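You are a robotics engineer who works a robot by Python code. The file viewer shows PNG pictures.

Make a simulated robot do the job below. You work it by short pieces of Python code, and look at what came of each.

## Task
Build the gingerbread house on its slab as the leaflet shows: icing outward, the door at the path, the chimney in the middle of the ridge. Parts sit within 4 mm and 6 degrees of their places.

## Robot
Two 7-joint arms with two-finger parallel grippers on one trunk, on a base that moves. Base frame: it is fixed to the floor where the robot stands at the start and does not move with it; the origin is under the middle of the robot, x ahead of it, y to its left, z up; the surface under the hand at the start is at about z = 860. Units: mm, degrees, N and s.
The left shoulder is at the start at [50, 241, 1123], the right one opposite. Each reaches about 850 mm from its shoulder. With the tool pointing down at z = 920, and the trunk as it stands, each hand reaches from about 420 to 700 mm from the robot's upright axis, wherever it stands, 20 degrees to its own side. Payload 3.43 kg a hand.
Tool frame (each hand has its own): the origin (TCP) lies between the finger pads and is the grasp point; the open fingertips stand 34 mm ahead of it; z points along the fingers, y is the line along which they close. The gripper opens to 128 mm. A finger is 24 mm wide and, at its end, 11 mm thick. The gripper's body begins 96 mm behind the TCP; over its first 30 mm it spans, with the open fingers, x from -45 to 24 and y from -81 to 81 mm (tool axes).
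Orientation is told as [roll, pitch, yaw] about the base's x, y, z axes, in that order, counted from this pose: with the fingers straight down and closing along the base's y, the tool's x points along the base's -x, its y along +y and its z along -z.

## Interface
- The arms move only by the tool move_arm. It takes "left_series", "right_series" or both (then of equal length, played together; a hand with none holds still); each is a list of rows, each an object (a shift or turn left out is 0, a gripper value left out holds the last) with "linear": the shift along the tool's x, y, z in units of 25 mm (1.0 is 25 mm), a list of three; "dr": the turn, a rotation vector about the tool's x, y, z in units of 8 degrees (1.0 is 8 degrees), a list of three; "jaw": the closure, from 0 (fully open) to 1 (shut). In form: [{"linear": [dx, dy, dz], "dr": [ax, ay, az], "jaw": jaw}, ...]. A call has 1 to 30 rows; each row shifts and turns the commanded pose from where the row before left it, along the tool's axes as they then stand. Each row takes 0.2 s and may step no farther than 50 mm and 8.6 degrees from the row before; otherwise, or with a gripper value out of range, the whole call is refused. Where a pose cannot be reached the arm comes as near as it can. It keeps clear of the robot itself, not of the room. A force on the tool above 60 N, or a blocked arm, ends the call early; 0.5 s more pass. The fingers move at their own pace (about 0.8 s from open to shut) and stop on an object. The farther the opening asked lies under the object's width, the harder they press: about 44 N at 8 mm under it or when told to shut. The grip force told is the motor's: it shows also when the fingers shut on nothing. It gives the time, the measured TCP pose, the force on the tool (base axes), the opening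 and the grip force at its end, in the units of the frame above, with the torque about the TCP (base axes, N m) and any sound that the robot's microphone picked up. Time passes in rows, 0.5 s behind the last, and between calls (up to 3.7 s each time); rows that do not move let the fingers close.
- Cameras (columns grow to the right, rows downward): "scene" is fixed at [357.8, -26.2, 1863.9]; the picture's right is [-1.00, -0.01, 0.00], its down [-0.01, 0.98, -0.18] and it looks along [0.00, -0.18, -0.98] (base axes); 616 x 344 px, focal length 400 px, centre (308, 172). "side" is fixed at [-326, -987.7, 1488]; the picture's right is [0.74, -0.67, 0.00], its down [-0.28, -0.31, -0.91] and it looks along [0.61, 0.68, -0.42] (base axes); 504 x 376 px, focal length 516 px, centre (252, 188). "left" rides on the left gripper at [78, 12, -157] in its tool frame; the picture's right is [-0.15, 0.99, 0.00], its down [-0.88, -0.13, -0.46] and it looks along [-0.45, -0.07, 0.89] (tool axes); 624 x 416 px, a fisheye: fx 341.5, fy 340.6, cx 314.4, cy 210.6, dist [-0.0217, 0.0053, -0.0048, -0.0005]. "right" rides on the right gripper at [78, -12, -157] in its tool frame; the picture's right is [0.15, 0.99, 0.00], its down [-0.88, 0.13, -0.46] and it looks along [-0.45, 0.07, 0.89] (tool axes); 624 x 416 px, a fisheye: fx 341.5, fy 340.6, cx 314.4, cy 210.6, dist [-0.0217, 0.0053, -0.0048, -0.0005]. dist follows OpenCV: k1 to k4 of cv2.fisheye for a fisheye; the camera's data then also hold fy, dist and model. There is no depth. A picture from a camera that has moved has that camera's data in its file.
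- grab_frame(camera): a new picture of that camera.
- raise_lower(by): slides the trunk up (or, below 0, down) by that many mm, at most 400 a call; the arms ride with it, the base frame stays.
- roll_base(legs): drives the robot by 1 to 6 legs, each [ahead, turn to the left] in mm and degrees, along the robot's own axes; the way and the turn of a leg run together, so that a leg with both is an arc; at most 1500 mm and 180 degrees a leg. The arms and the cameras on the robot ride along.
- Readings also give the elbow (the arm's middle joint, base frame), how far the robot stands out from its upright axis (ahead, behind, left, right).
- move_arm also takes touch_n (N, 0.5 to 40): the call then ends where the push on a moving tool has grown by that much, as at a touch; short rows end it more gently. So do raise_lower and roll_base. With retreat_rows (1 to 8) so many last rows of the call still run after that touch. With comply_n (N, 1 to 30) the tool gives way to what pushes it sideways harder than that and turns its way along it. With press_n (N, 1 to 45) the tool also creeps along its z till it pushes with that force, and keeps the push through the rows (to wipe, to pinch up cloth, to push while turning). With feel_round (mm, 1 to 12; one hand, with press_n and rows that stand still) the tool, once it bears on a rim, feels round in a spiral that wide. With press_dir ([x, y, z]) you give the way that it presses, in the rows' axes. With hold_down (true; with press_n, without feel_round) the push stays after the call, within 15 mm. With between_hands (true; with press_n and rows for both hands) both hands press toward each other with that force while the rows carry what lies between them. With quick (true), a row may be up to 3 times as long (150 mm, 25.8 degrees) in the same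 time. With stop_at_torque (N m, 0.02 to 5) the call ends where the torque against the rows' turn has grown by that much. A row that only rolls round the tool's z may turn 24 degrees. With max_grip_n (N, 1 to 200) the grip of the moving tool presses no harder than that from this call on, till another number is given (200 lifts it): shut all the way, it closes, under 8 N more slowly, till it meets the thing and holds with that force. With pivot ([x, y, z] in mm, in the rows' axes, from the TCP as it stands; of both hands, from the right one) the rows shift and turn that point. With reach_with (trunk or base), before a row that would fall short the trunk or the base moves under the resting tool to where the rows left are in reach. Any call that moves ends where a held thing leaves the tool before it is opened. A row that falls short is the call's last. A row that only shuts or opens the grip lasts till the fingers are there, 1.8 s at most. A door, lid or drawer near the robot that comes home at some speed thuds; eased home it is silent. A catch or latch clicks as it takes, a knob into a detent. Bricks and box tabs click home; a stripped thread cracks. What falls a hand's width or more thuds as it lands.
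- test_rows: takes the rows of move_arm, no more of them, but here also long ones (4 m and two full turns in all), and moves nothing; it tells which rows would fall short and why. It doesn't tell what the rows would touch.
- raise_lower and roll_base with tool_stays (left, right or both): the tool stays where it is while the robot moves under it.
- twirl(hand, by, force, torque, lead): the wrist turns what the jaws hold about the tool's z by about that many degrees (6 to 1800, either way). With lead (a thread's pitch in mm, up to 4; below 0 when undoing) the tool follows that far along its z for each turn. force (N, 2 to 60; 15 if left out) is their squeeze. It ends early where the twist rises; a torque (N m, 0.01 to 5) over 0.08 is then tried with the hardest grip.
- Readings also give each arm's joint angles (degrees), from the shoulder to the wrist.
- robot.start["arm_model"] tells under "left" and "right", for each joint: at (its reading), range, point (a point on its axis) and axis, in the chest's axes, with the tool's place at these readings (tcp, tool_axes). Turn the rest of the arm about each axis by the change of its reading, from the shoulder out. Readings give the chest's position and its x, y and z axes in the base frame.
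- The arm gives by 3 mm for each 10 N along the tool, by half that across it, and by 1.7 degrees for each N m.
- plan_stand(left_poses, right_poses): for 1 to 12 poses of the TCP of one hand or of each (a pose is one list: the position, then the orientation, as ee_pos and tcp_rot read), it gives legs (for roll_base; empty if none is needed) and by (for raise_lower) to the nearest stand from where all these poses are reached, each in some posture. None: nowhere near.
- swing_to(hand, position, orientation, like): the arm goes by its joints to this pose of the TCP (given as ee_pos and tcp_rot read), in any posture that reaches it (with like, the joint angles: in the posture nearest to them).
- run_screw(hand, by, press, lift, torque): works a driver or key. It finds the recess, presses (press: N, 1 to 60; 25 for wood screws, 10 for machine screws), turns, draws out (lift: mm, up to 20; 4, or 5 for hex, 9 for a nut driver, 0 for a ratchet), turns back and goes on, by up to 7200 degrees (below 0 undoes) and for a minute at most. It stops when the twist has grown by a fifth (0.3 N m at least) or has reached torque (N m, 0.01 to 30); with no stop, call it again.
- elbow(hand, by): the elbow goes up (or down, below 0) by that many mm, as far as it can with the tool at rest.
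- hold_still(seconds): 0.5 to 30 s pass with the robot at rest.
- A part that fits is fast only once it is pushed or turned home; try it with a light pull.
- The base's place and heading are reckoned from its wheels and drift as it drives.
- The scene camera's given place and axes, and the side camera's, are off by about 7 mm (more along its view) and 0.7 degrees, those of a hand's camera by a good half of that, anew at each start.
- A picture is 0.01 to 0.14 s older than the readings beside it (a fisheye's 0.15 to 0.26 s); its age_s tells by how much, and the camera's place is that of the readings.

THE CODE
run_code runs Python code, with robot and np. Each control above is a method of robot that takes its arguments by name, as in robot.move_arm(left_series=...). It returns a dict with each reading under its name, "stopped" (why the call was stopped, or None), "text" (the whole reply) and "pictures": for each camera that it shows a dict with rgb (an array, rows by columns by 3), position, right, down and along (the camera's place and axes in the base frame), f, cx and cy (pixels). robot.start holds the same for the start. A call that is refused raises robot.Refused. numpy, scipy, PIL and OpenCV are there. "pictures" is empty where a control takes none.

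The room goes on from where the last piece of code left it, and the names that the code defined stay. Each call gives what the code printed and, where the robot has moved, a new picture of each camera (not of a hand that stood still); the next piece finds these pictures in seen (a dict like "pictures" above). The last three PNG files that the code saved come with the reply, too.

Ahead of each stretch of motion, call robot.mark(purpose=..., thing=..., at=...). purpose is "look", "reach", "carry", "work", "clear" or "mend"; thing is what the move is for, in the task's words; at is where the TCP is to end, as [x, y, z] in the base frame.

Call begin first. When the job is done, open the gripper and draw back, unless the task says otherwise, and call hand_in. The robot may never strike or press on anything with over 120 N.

Request:
begin()

```text
The code runs in /workdir/runs/start0.
time: 0.0
left_ee_pos: [370.6, -34.0, 1169.6]
left_tcp_rot: [0.0, -0.1, 0.1]
left_wrist_force: [-0.8, 0.0, 0.4]
left_wrist_torque: [0.01, 0.02, -0.04]
left_opening: 128.2
left_gripper_force: 0.0
left_joint angles: [117.4, 1.3, -69.9, 74.7, -66.6, 115.2, -96.4]
left_elbow: [323.9, 229.4, 1272.8]
right_ee_pos: [329.4, -292.9, 1133.1]
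right_tcp_rot: [0.0, -0.1, -0.1]
right_wrist_force: [0.4, 0.4, -0.3]
right_wrist_torque: [0.02, 0.01, -0.01]
right_opening: 128.0
right_gripper_force: 0.1
right_joint angles: [-6.6, 130.1, 35.8, 111.5, -43.4, 95.2, -140.6]
right_elbow: [92.3, -469.0, 1325.3]
trunk travel left (down, up): [-294.0, 107.0]
robot x, y, heading: [1.4, -1.4, -0.1]
stands out: [416.0, 280.0, 299.0, 546.0]
chest position: [-0.6, 0.0, 1123.3]
chest axes: [[1.0, 0.0, 0.0], [0.0, 1.0, 0.0], [0.0, 0.0, 1.0]]
at 0 s; pictures: scene, right, left, side
```

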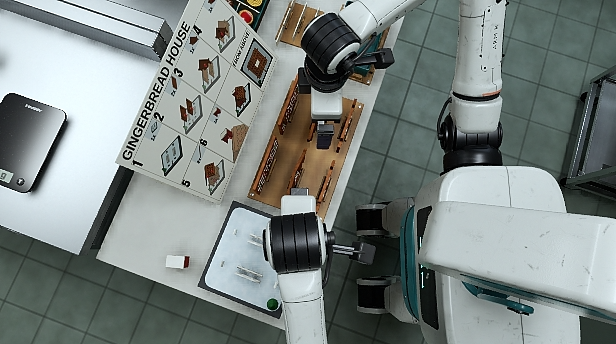

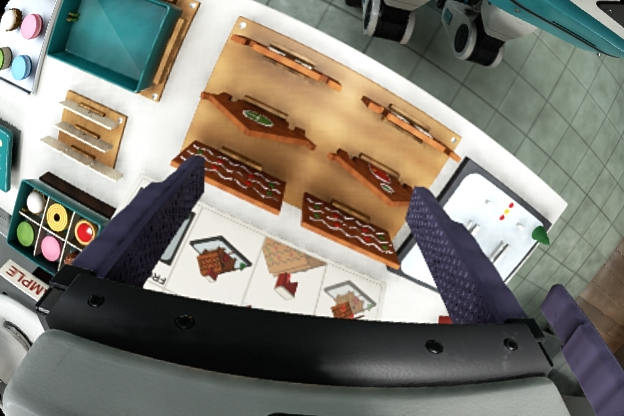

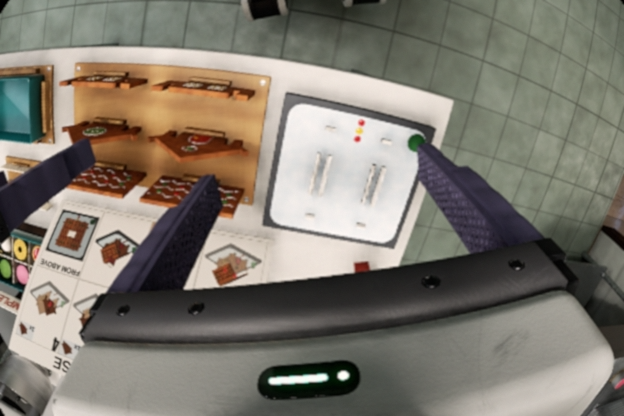

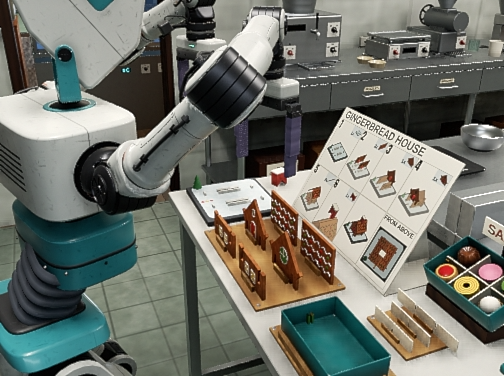

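```python
from PIL import Image
import cv2, os
print(robot.start.keys())
P=robot.start['pictures']
for k,v in P.items():
    print(k,{a:b for a,b in v.items() if a!='rgb'})
print(robot.start['arm_model'])
def crop(pic,box,s,name):
    im=Image.fromarray(np.asarray(pic['rgb'] if isinstance(pic,dict) else pic).astype(np.uint8)).crop(box)
    im=im.resize((int(im.width*s),int(im.height*s)),Image.BICUBIC); im.save(name); return im
im=crop(P['scene'],(100,0,300,220),5,'a.png'); im.rotate(-65,expand=True,resample=Image.BICUBIC).save('a.png')
crop(P['side'],(280,90,480,300),5,'b.png')
crop(P['side'],(170,150,370,320),6,'c.png')
```

```text
dict_keys(['stopped', 'text', 'time', 'left_ee_pos', 'left_tcp_rot', 'left_wrist_force', 'left_wrist_torque', 'left_opening', 'left_gripper_force', 'left_joint angles', 'left_elbow', 'right_ee_pos', 'right_tcp_rot', 'right_wrist_force', 'right_wrist_torque', 'right_opening', 'right_gripper_force', 'right_joint angles', 'right_elbow', 'trunk travel left (down, up)', 'robot x, y, heading', 'stands out', 'chest position', 'chest axes', 'pictures', 'arm_model'])
scene {'position': array([ 357.8,  -26.2, 1863.9]), 'right': array([-1.    , -0.0055,  0.    ]), 'down': array([-0.0054,  0.9831, -0.1829]), 'along': array([ 0.001 , -0.1829, -0.9831]), 'f': 400.3, 'cx': 308.0, 'cy': 172.0, 'age_s': 0.119}
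right {'position': array([ 252.5, -305.1, 1289.9]), 'right': array([-1.452e-01,  9.894e-01, -5.000e-04]), 'down': array([0.8806, 0.1296, 0.4558]), 'along': array([ 0.451 ,  0.0657, -0.8901]), 'f': 341.5, 'cx': 314.4, 'cy': 210.6, 'fy': 340.6, 'dist': array([-0.0217,  0.0053, -0.0048, -0.0005]), 'model': 'fisheye', 'age_s': 0.225}
left {'position': array([ 292.5,  -23.8, 1326.8]), 'right': array([1.452e-01, 9.894e-01, 4.000e-04]), 'down': array([ 0.8801, -0.1294,  0.4569]), 'along': array([ 0.4521, -0.066 , -0.8896]), 'f': 341.5, 'cx': 314.4, 'cy': 210.6, 'fy': 340.6, 'dist': array([-0.0217,  0.0053, -0.0048, -0.0005]), 'model': 'fisheye', 'age_s': 0.222}
side {'position': array([-326. , -987.7, 1488. ]), 'right': array([ 0.7449, -0.6672,  0.    ]), 'down': array([-0.2783, -0.3107, -0.9089]), 'along': array([ 0.6064,  0.677 , -0.4171]), 'f': 516.5, 'cx': 252.0, 'cy': 188.0, 'age_s': 0.12}
{'left': {'at': [117.38, 1.3, -69.87, 74.66, -66.62, 115.16, -96.36], 'range': [[-66.0, 170.0], [-23.0, 147.0], [-147.0, 147.0], [2.0, 144.0], [-164.0, 164.0], [-115.0, 115.0], [-172.0, 172.0]], 'point': [[50.0, 176.8, 0.0], [50.0, 241.2, 0.0], [132.6, 243.3, 42.8], [322.4, 229.4, 148.8], [349.9, 148.5, 196.9], [370.4, -35.0, 283.7], [370.5, -35.0, 228.7]], 'axis': [[0.0, -1.0, 0.0], [-0.4598, 0.0, 0.888], [-0.8878, -0.0226, -0.4597], [0.4387, -0.344, -0.8302], [-0.1004, 0.8993, -0.4257], [0.9938, 0.1114, 0.0009], [-0.0009, 0.0005, 1.0]], 'slides': [False, False, False, False, False, False, False], 'tcp': [370.6, -35.1, 47.7], 'tool_axes': [[-1.0, -0.0007, -0.0009], [-0.0007, 1.0, -0.0005], [0.0009, -0.0005, -1.0]]}, 'right': {'at': [-6.59, 130.06, 35.76, 111.54, -43.42, 95.24, -140.63], 'range': [[-66.0, 170.0], [-23.0, 147.0], [-147.0, 147.0], [2.0, 144.0], [-164.0, 164.0], [-115.0, 115.0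], [-172.0, 172.0]], 'point': [[50.0, -176.7, 0.0], [50.0, -241.1, 0.0], [56.9, -312.3, 59.5], [90.0, -470.9, 205.2], [171.7, -421.8, 228.5], [328.8, -293.1, 247.3], [328.9, -293.1, 192.3]], 'axis': [[0.0, -1.0, 0.0], [-0.9934, 0.0, 0.1147], [0.0738, -0.7653, 0.6394], [-0.5093, 0.5223, 0.684], [0.7705, 0.6308, 0.092], [-0.6335, 0.7738, -0.0006], [0.0008, 0.0, -1.0]], 'slides': [False, False, False, False, False, False, False], 'tcp': [329.0, -293.1, 11.3], 'tool_axes': [[-1.0, 0.0011, -0.0008], [0.0011, 1.0, 0.0], [0.0008, 0.0, -1.0]]}}
at 0 s; pictures: a.png, b.png, c.png
```

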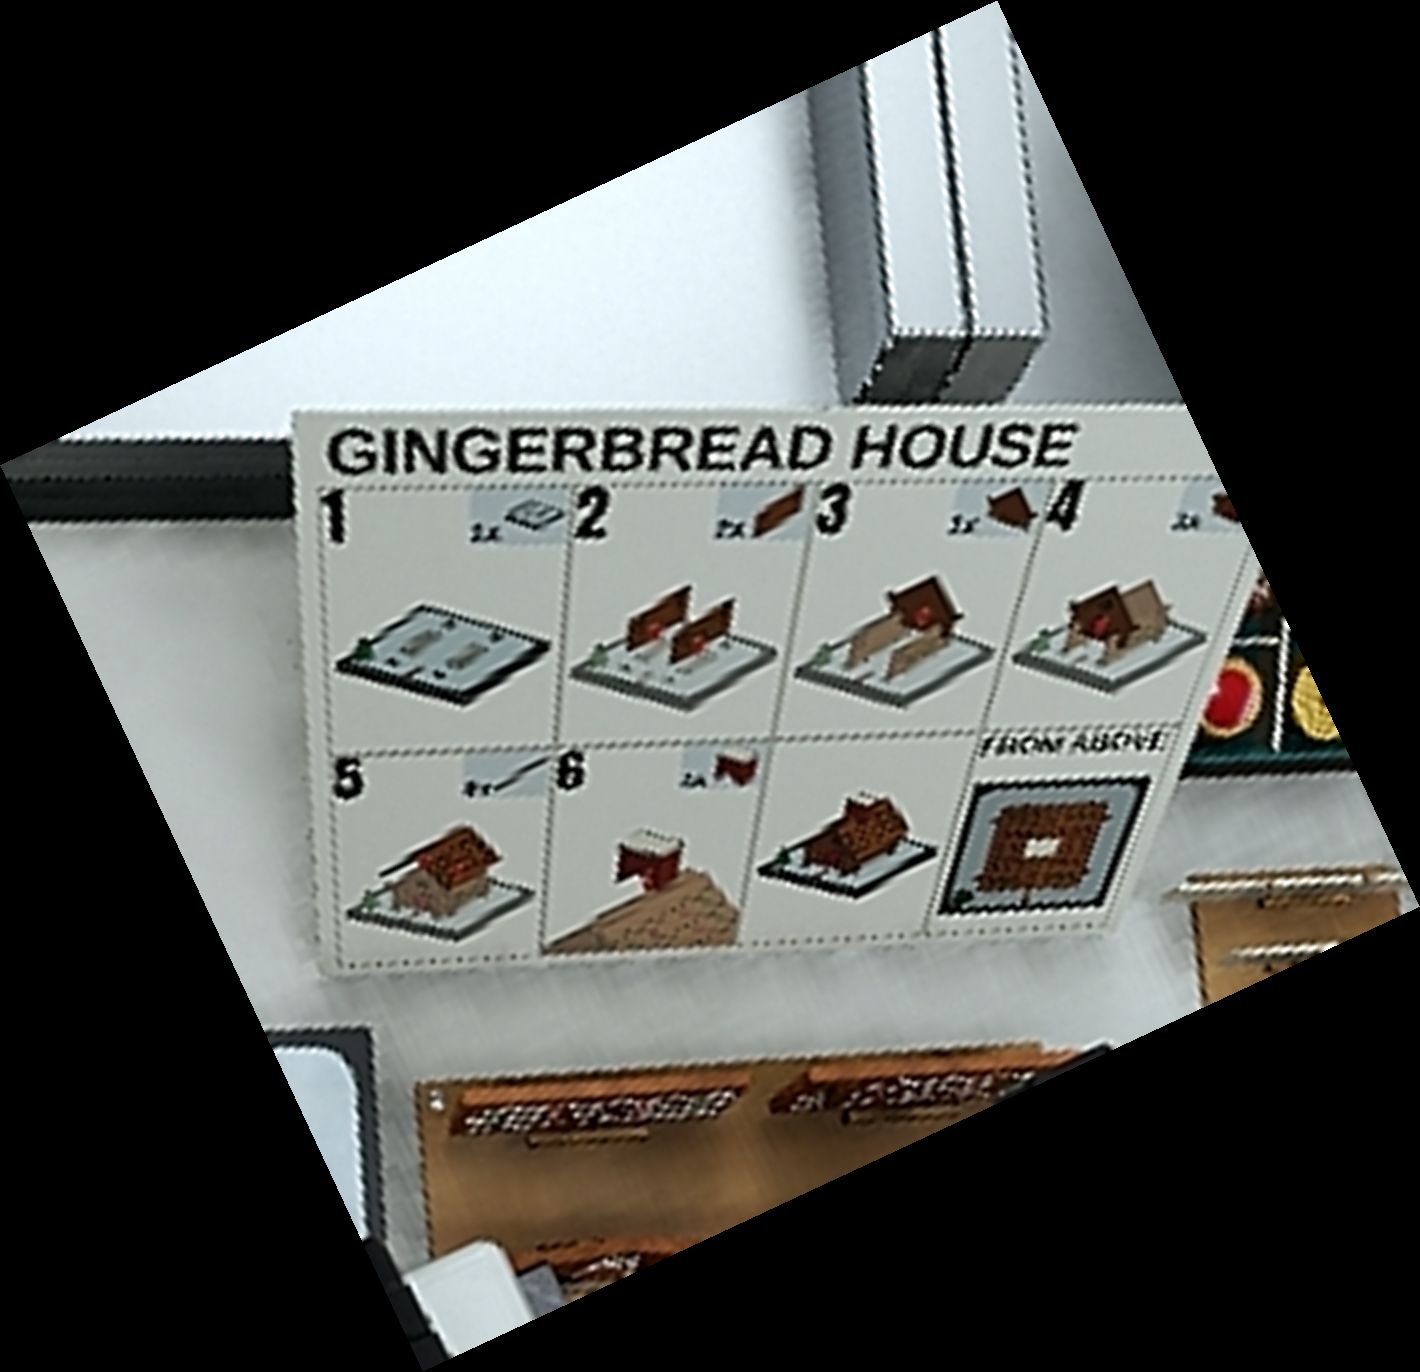

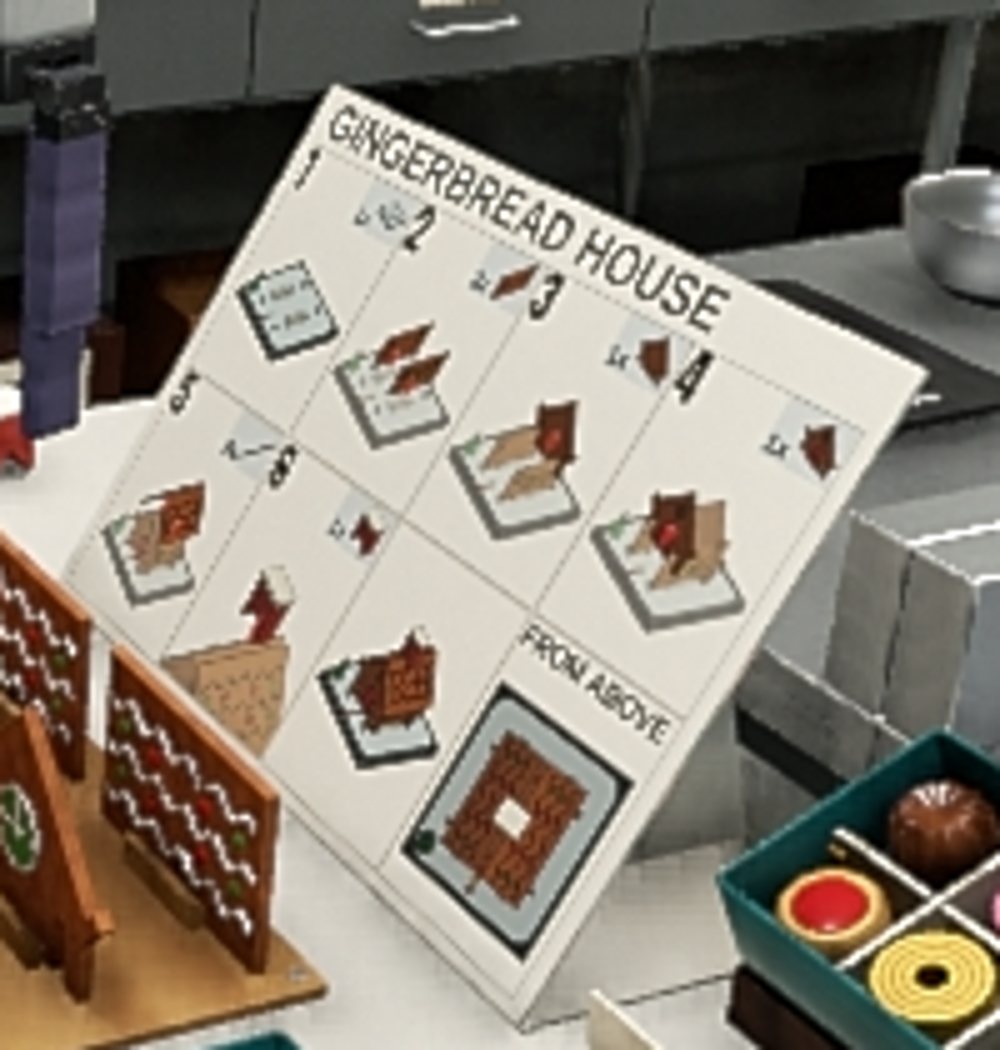

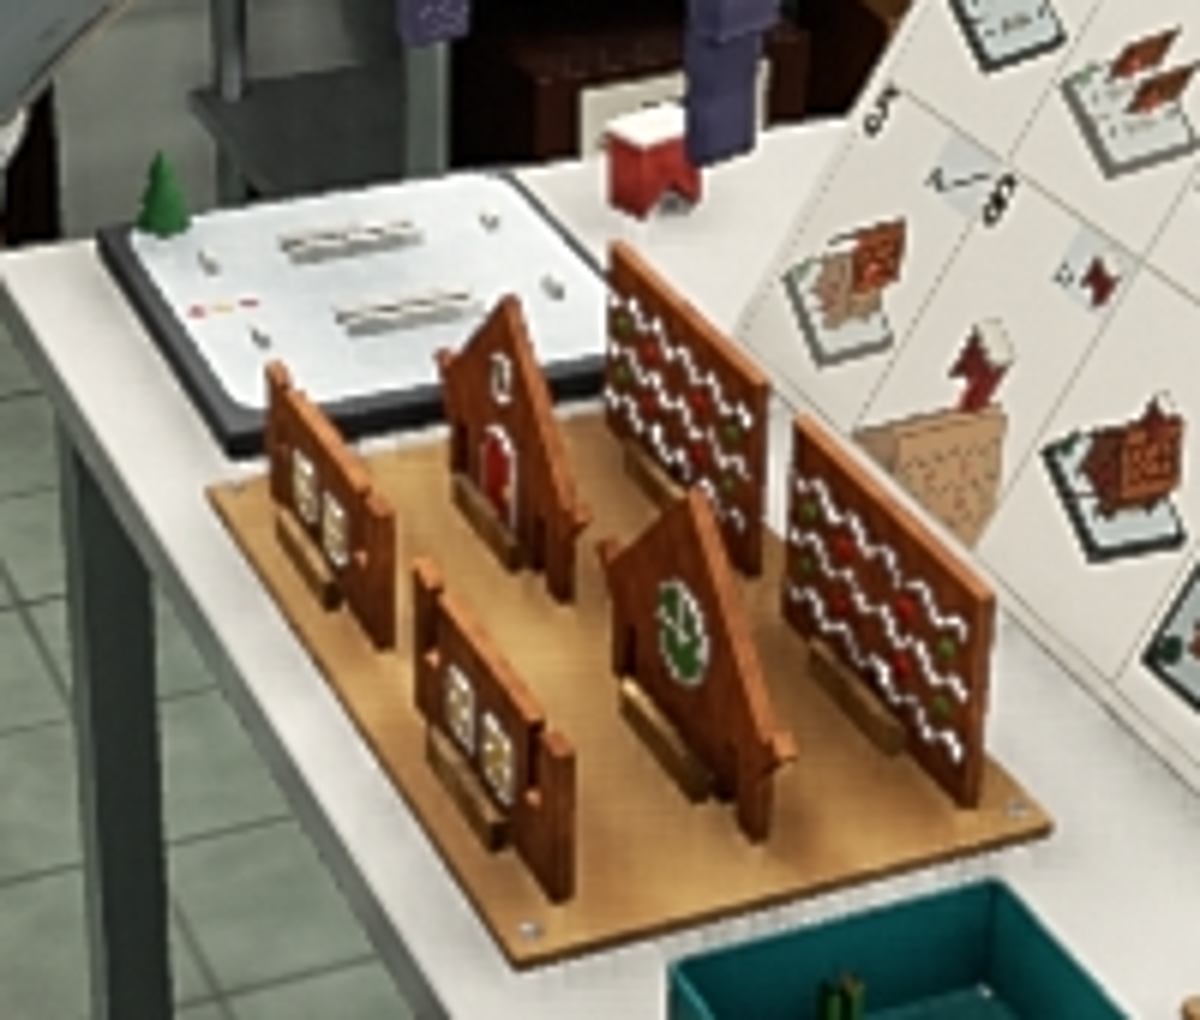

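```python
crop(P['right'],(160,0,480,280),4.5,'a.png')
crop(P['left'],(250,80,460,290),6,'b.png')
crop(P['left'],(50,50,290,240),6,'c.png')
```

```text
at 0 s; pictures: a.png, b.png, c.png
```

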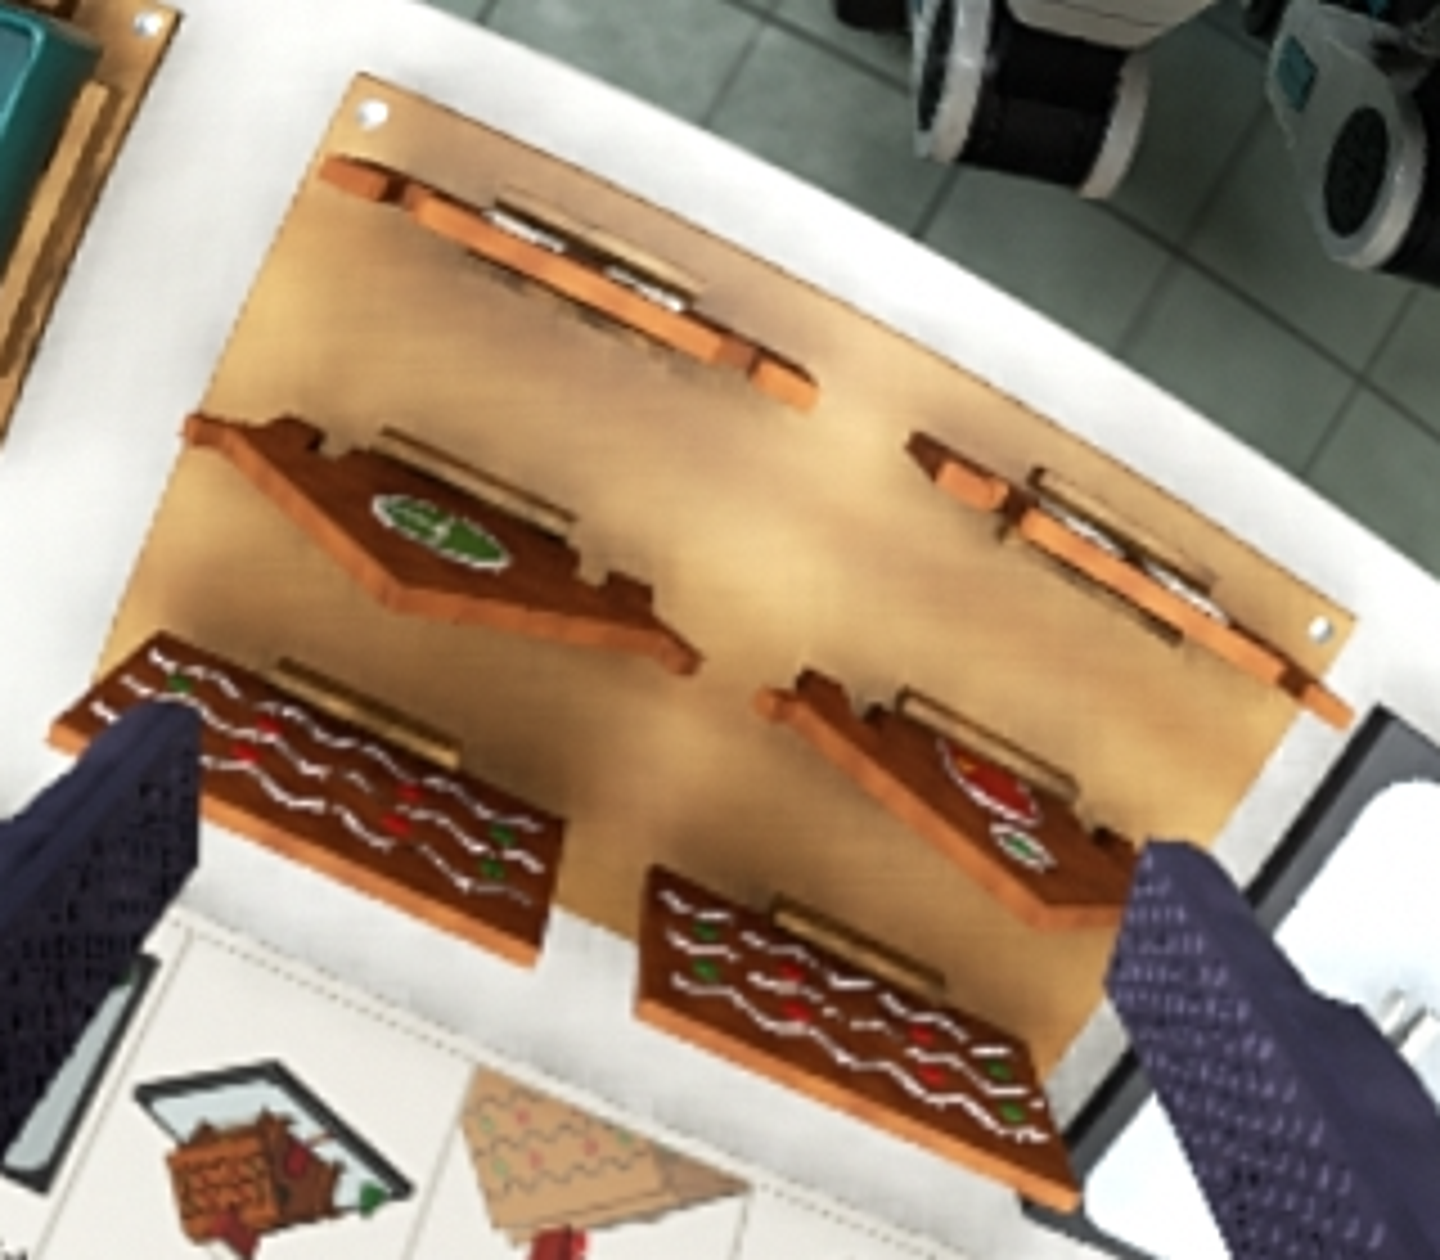

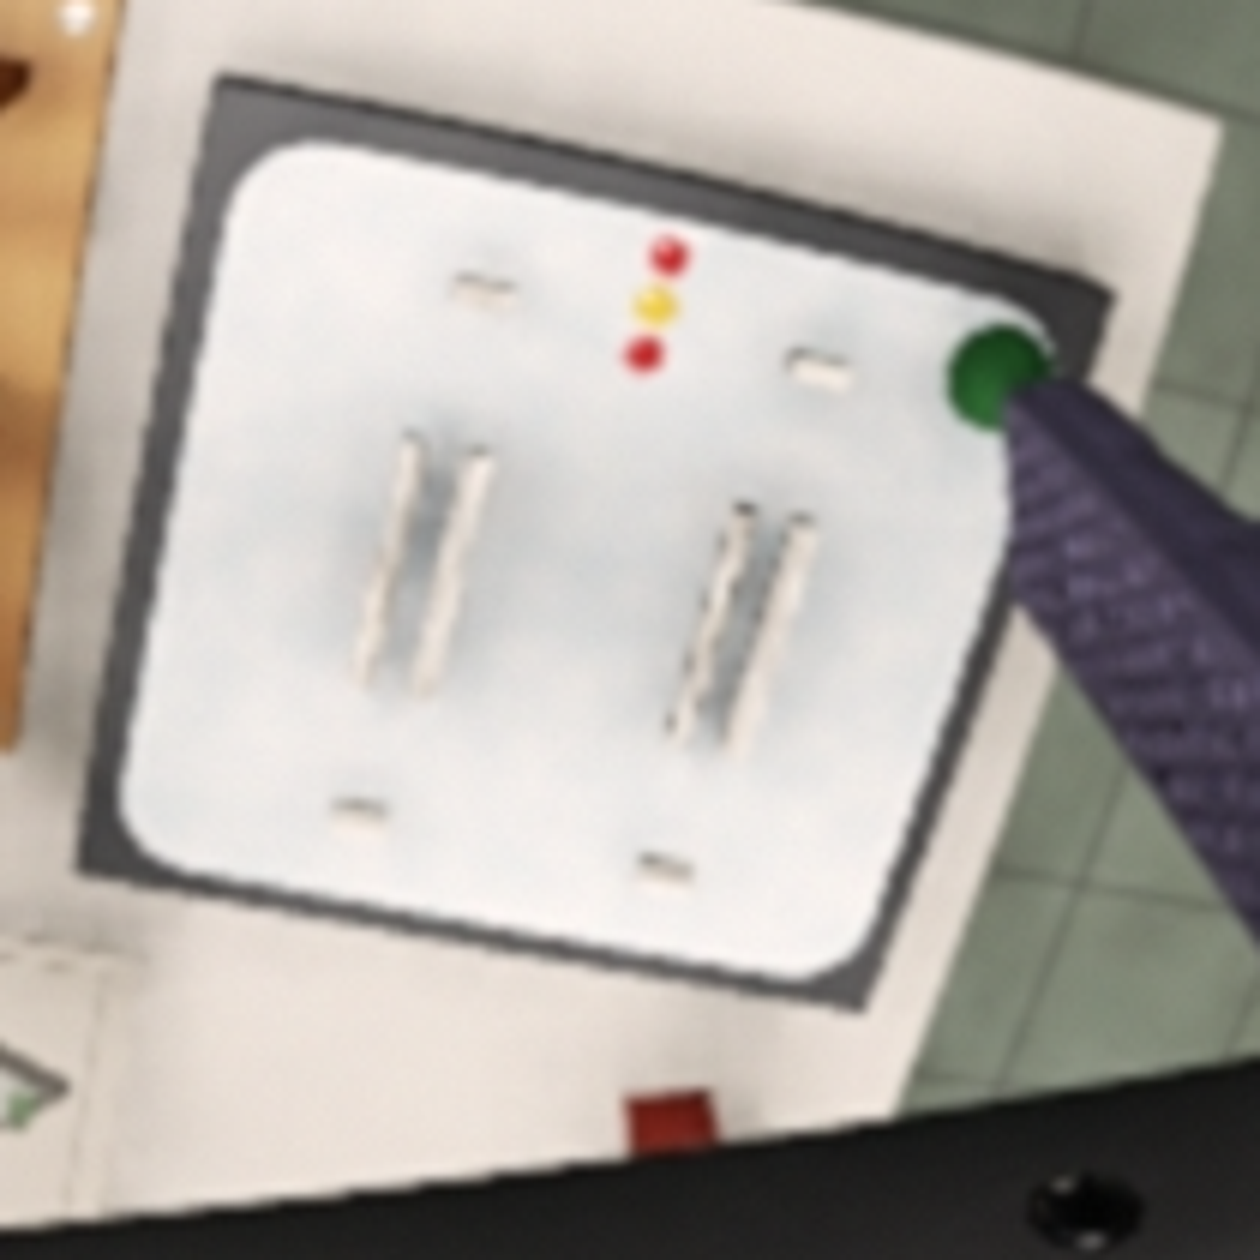

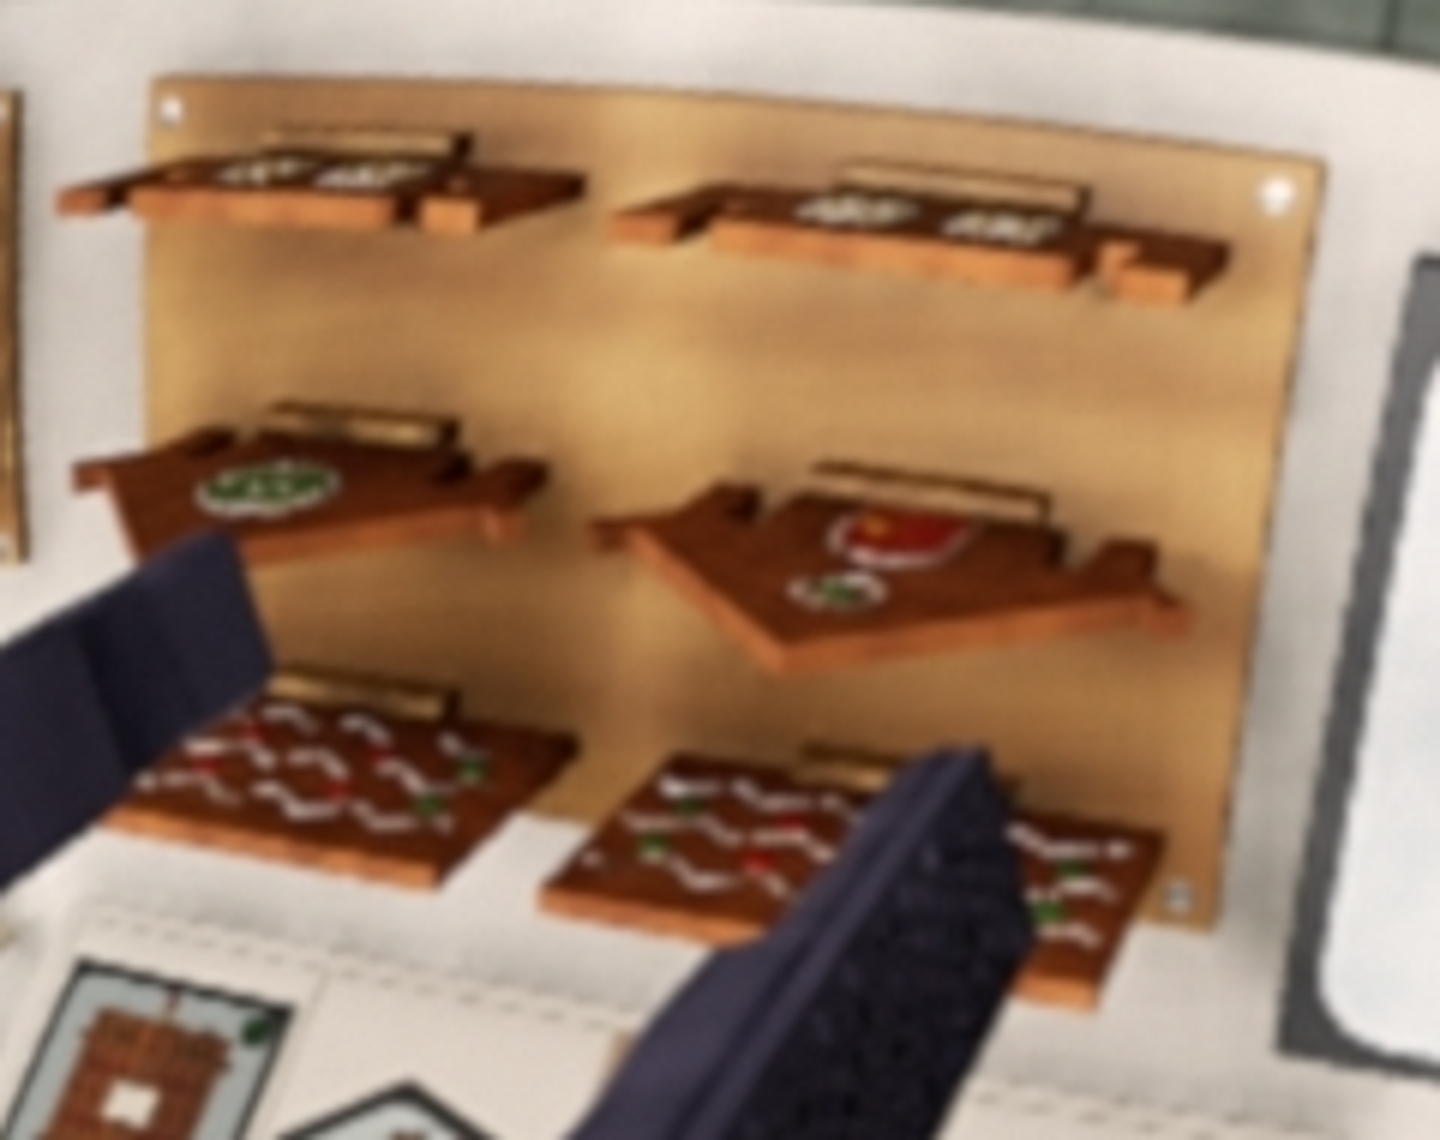

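```python
from scipy.spatial.transform import Rotation as Rot
from scipy.optimize import least_squares
from PIL import ImageDraw
def camR(c): 
    M=np.array([c['right'],c['down'],c['along']],float).T
    u,s,vt=np.linalg.svd(M); return u@vt
def proj(c,X):
    X=np.atleast_2d(np.array(X,float)); q=(X-c['position'])@camR(c)
    if c.get('model')=='fisheye':
        r=np.hypot(q[:,0],q[:,1]); th=np.arctan2(r,q[:,2]); k=c['dist']
        td=th*(1+k[0]*th**2+k[1]*th**4+k[2]*th**6+k[3]*th**8); s=td/np.maximum(r,1e-9)
        return np.c_[c['f']*q[:,0]*s+c['cx'],c['fy']*q[:,1]*s+c['cy']]
    return np.c_[c['f']*q[:,0]/q[:,2]+c['cx'],c['f']*q[:,1]/q[:,2]+c['cy']]
def ray(c,uv):
    u,v=uv
    if c.get('model')=='fisheye':
        a=(u-c['cx'])/c['f']; b=(v-c['cy'])/c['fy']; td=np.hypot(a,b); th=td; k=c['dist']
        for i in range(20): th=td/(1+k[0]*th**2+k[1]*th**4+k[2]*th**6+k[3]*th**8)
        d=np.array([a/td*np.sin(th),b/td*np.sin(th),np.cos(th)])
    else:
        d=np.array([(u-c['cx'])/c['f'],(v-c['cy'])/c['f'],1]); d/=np.linalg.norm(d)
    return camR(c)@d
def onz(c,uv,z):
    d=ray(c,uv); return c['position']+d*(z-c['position'][2])/d[2]
def tri(obs):
    A=np.zeros((3,3));b=np.zeros(3)
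    for c,uv in obs:
        d=ray(c,uv); M=np.eye(3)-np.outer(d,d); A+=M; b+=M@c['position']
    X=np.linalg.solve(A,b); return X,[np.round(proj(c,X)[0]-uv,1) for c,uv in obs]
def grab(cam,n=4):
    ps=[]
    for i in range(n):
        r=robot.grab_frame(camera=cam); ps.append(r['pictures'][cam])
    c=dict(ps[-1]); c['rgb']=np.mean([p['rgb'].astype(float) for p in ps],0); return c
def zoom(c,box,s,name,pts=None,lines=None,grid=10,gain=None):
    a=np.asarray(c['rgb']).astype(np.float32)
    x0,y0,x1,y1=box
    a=a[y0:y1,x0:x1]
    if gain: a=(a-gain[0])/(gain[1]-gain[0])*255
    a=cv2.resize(a,None,fx=s,fy=s,interpolation=cv2.INTER_CUBIC)
    im=Image.fromarray(np.clip(a,0,255).astype(np.uint8)); d=ImageDraw.Draw(im)
    T=lambda p:((p[0]-x0+.5)*s,(p[1]-y0+.5)*s)
    if grid:
        for x in range(-(-x0//grid)*grid,x1,grid):
            u=T((x,0))[0]; d.line([(u,0),(u,8)],fill=(0,255,255)); d.text((u+2,8),str(x),fill=(0,255,255))
            for y in range(-(-y0//grid)*grid,y1,grid):
                v=T((0,y))[1]; d.line([(u-2,v),(u+2,v)],fill=(0,200,255)); d.line([(u,v-2),(u,v+2)],fill=(0,200,255))
        for y in range(-(-y0//grid)*grid,y1,grid):
            v=T((0,y))[1]; d.line([(0,v),(8,v)],fill=(0,255,255)); d.text((10,v-5),str(y),fill=(0,255,255))
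    if pts is not None:
        for p in proj(c,pts):
            u,v=T(p); d.ellipse([u-3,v-3,u+3,v+3],outline=(255,0,255))
    if lines is not None:
        for L in lines:
            L=np.array(L,float); Q=np.vstack([np.linspace(L[i],L[i+1],8) for i in range(len(L)-1)])
            d.line([T(p) for p in proj(c,Q)],fill=(0,255,0),width=1)
    im.save(name)
np.set_printoptions(precision=2,suppress=True,linewidth=150)
S0={k:grab(k,6) for k in ['scene','side','left','right']}
zoom(S0['scene'],(150,180,330,335),8,'a.png')
zoom(S0['scene'],(235,60,385,245),7,'b.png')
zoom(S0['side'],(175,160,355,320),8,'c.png')
```

```text
at 0 s; pictures: a.png, b.png, c.png
```

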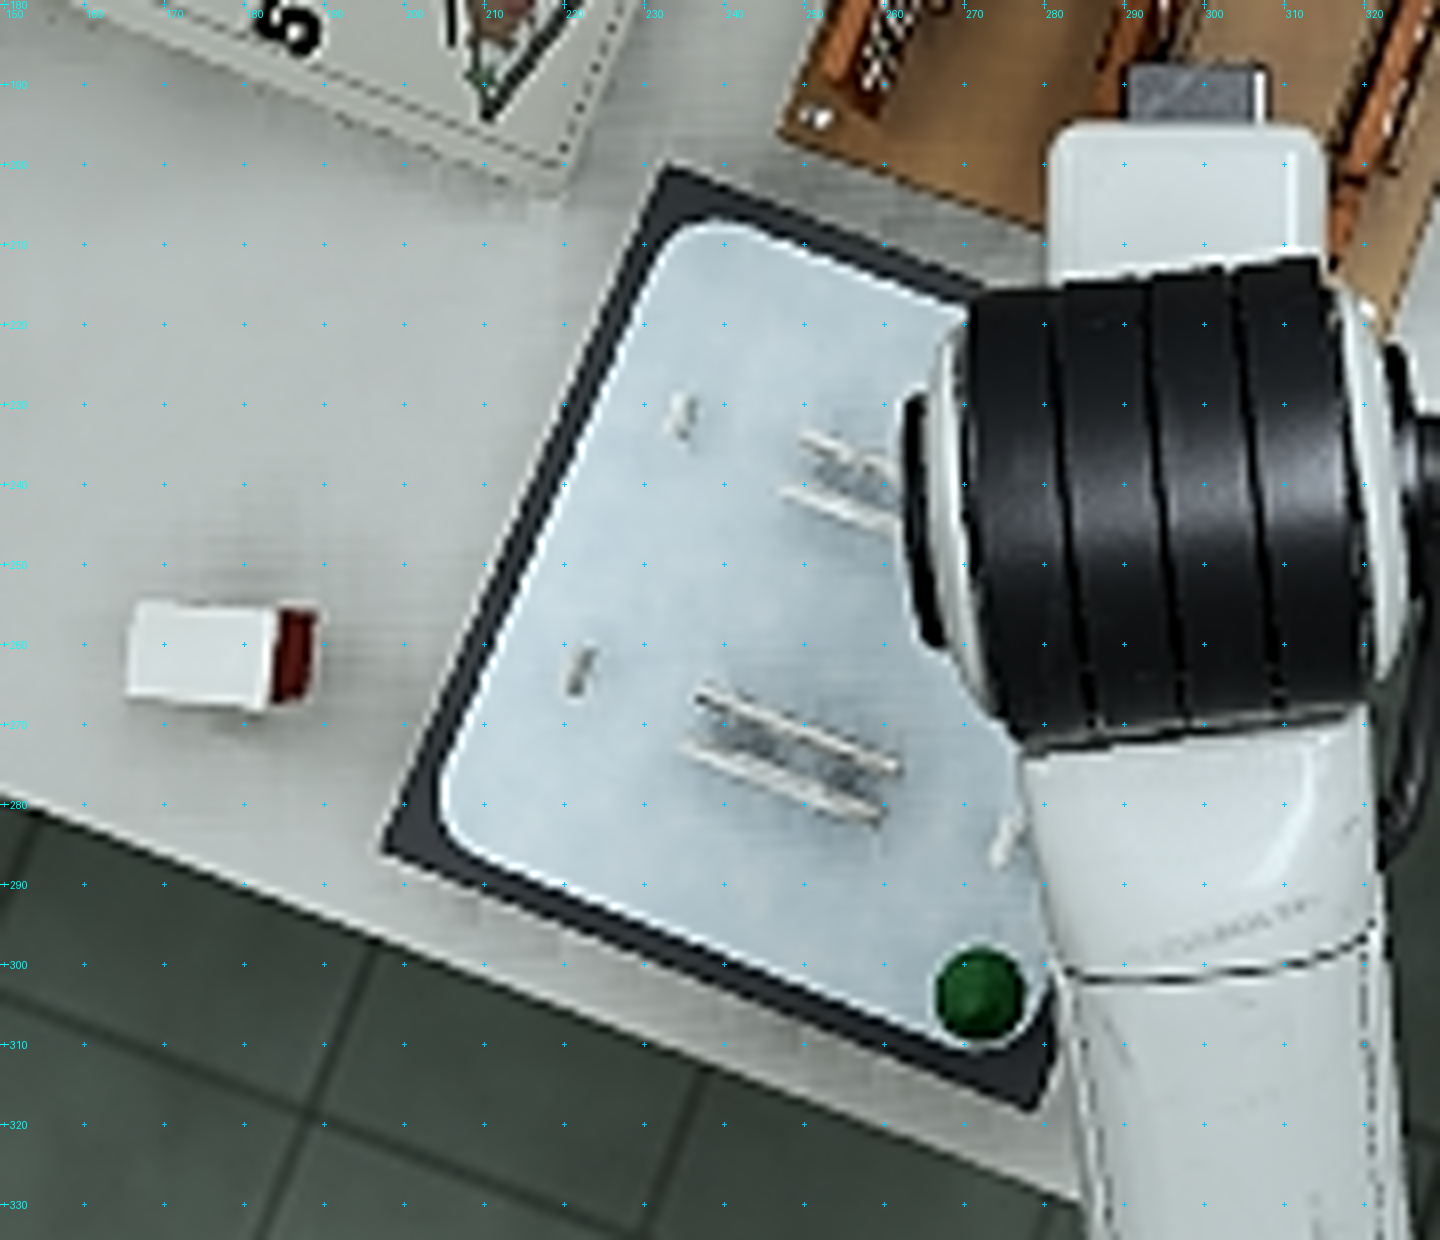

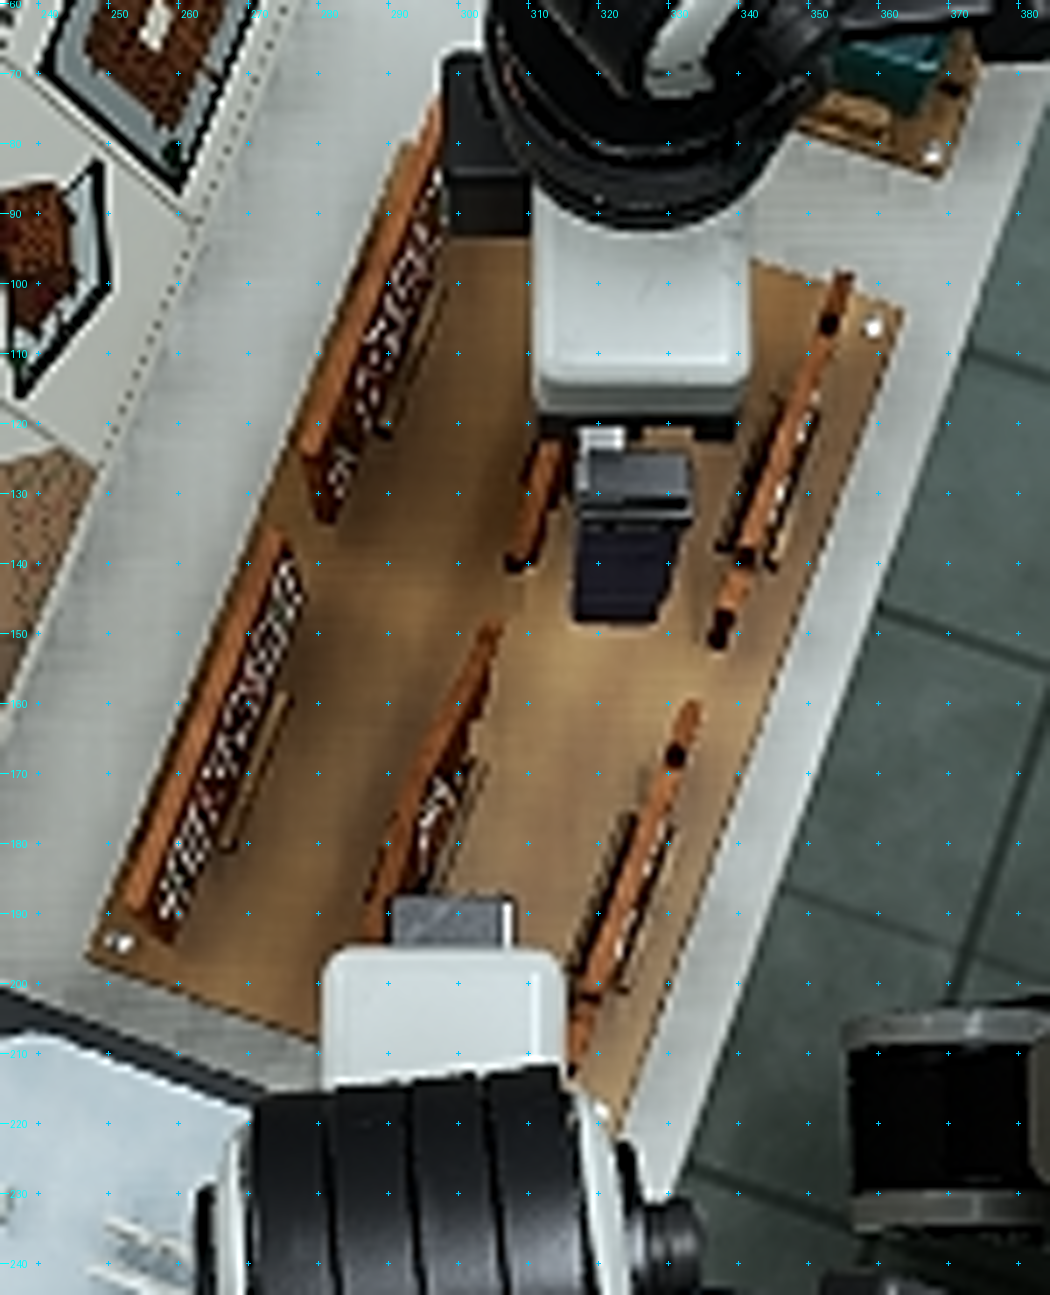

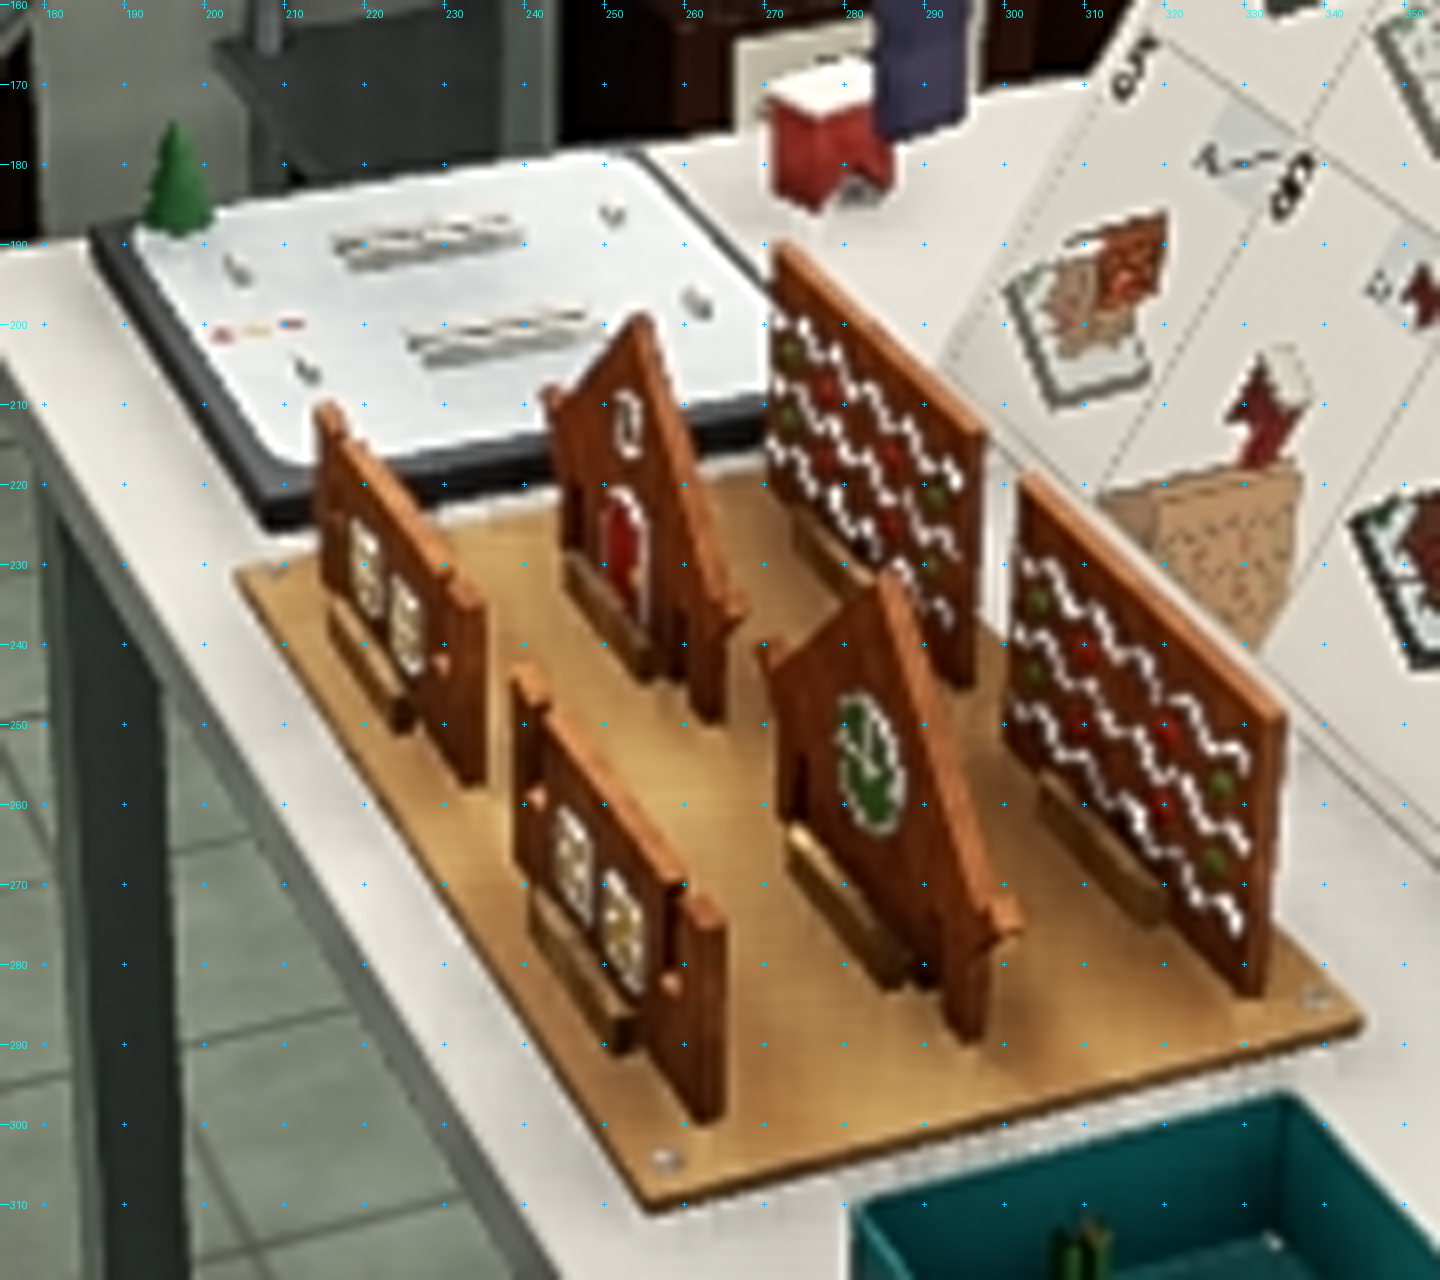

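```python
zoom(S0['left'],(255,85,455,280),7,'a.png')
zoom(S0['left'],(55,55,280,230),7,'b.png')
zoom(S0['right'],(165,10,475,275),5,'c.png')
```

```text
at 0 s; pictures: a.png, b.png, c.png
```

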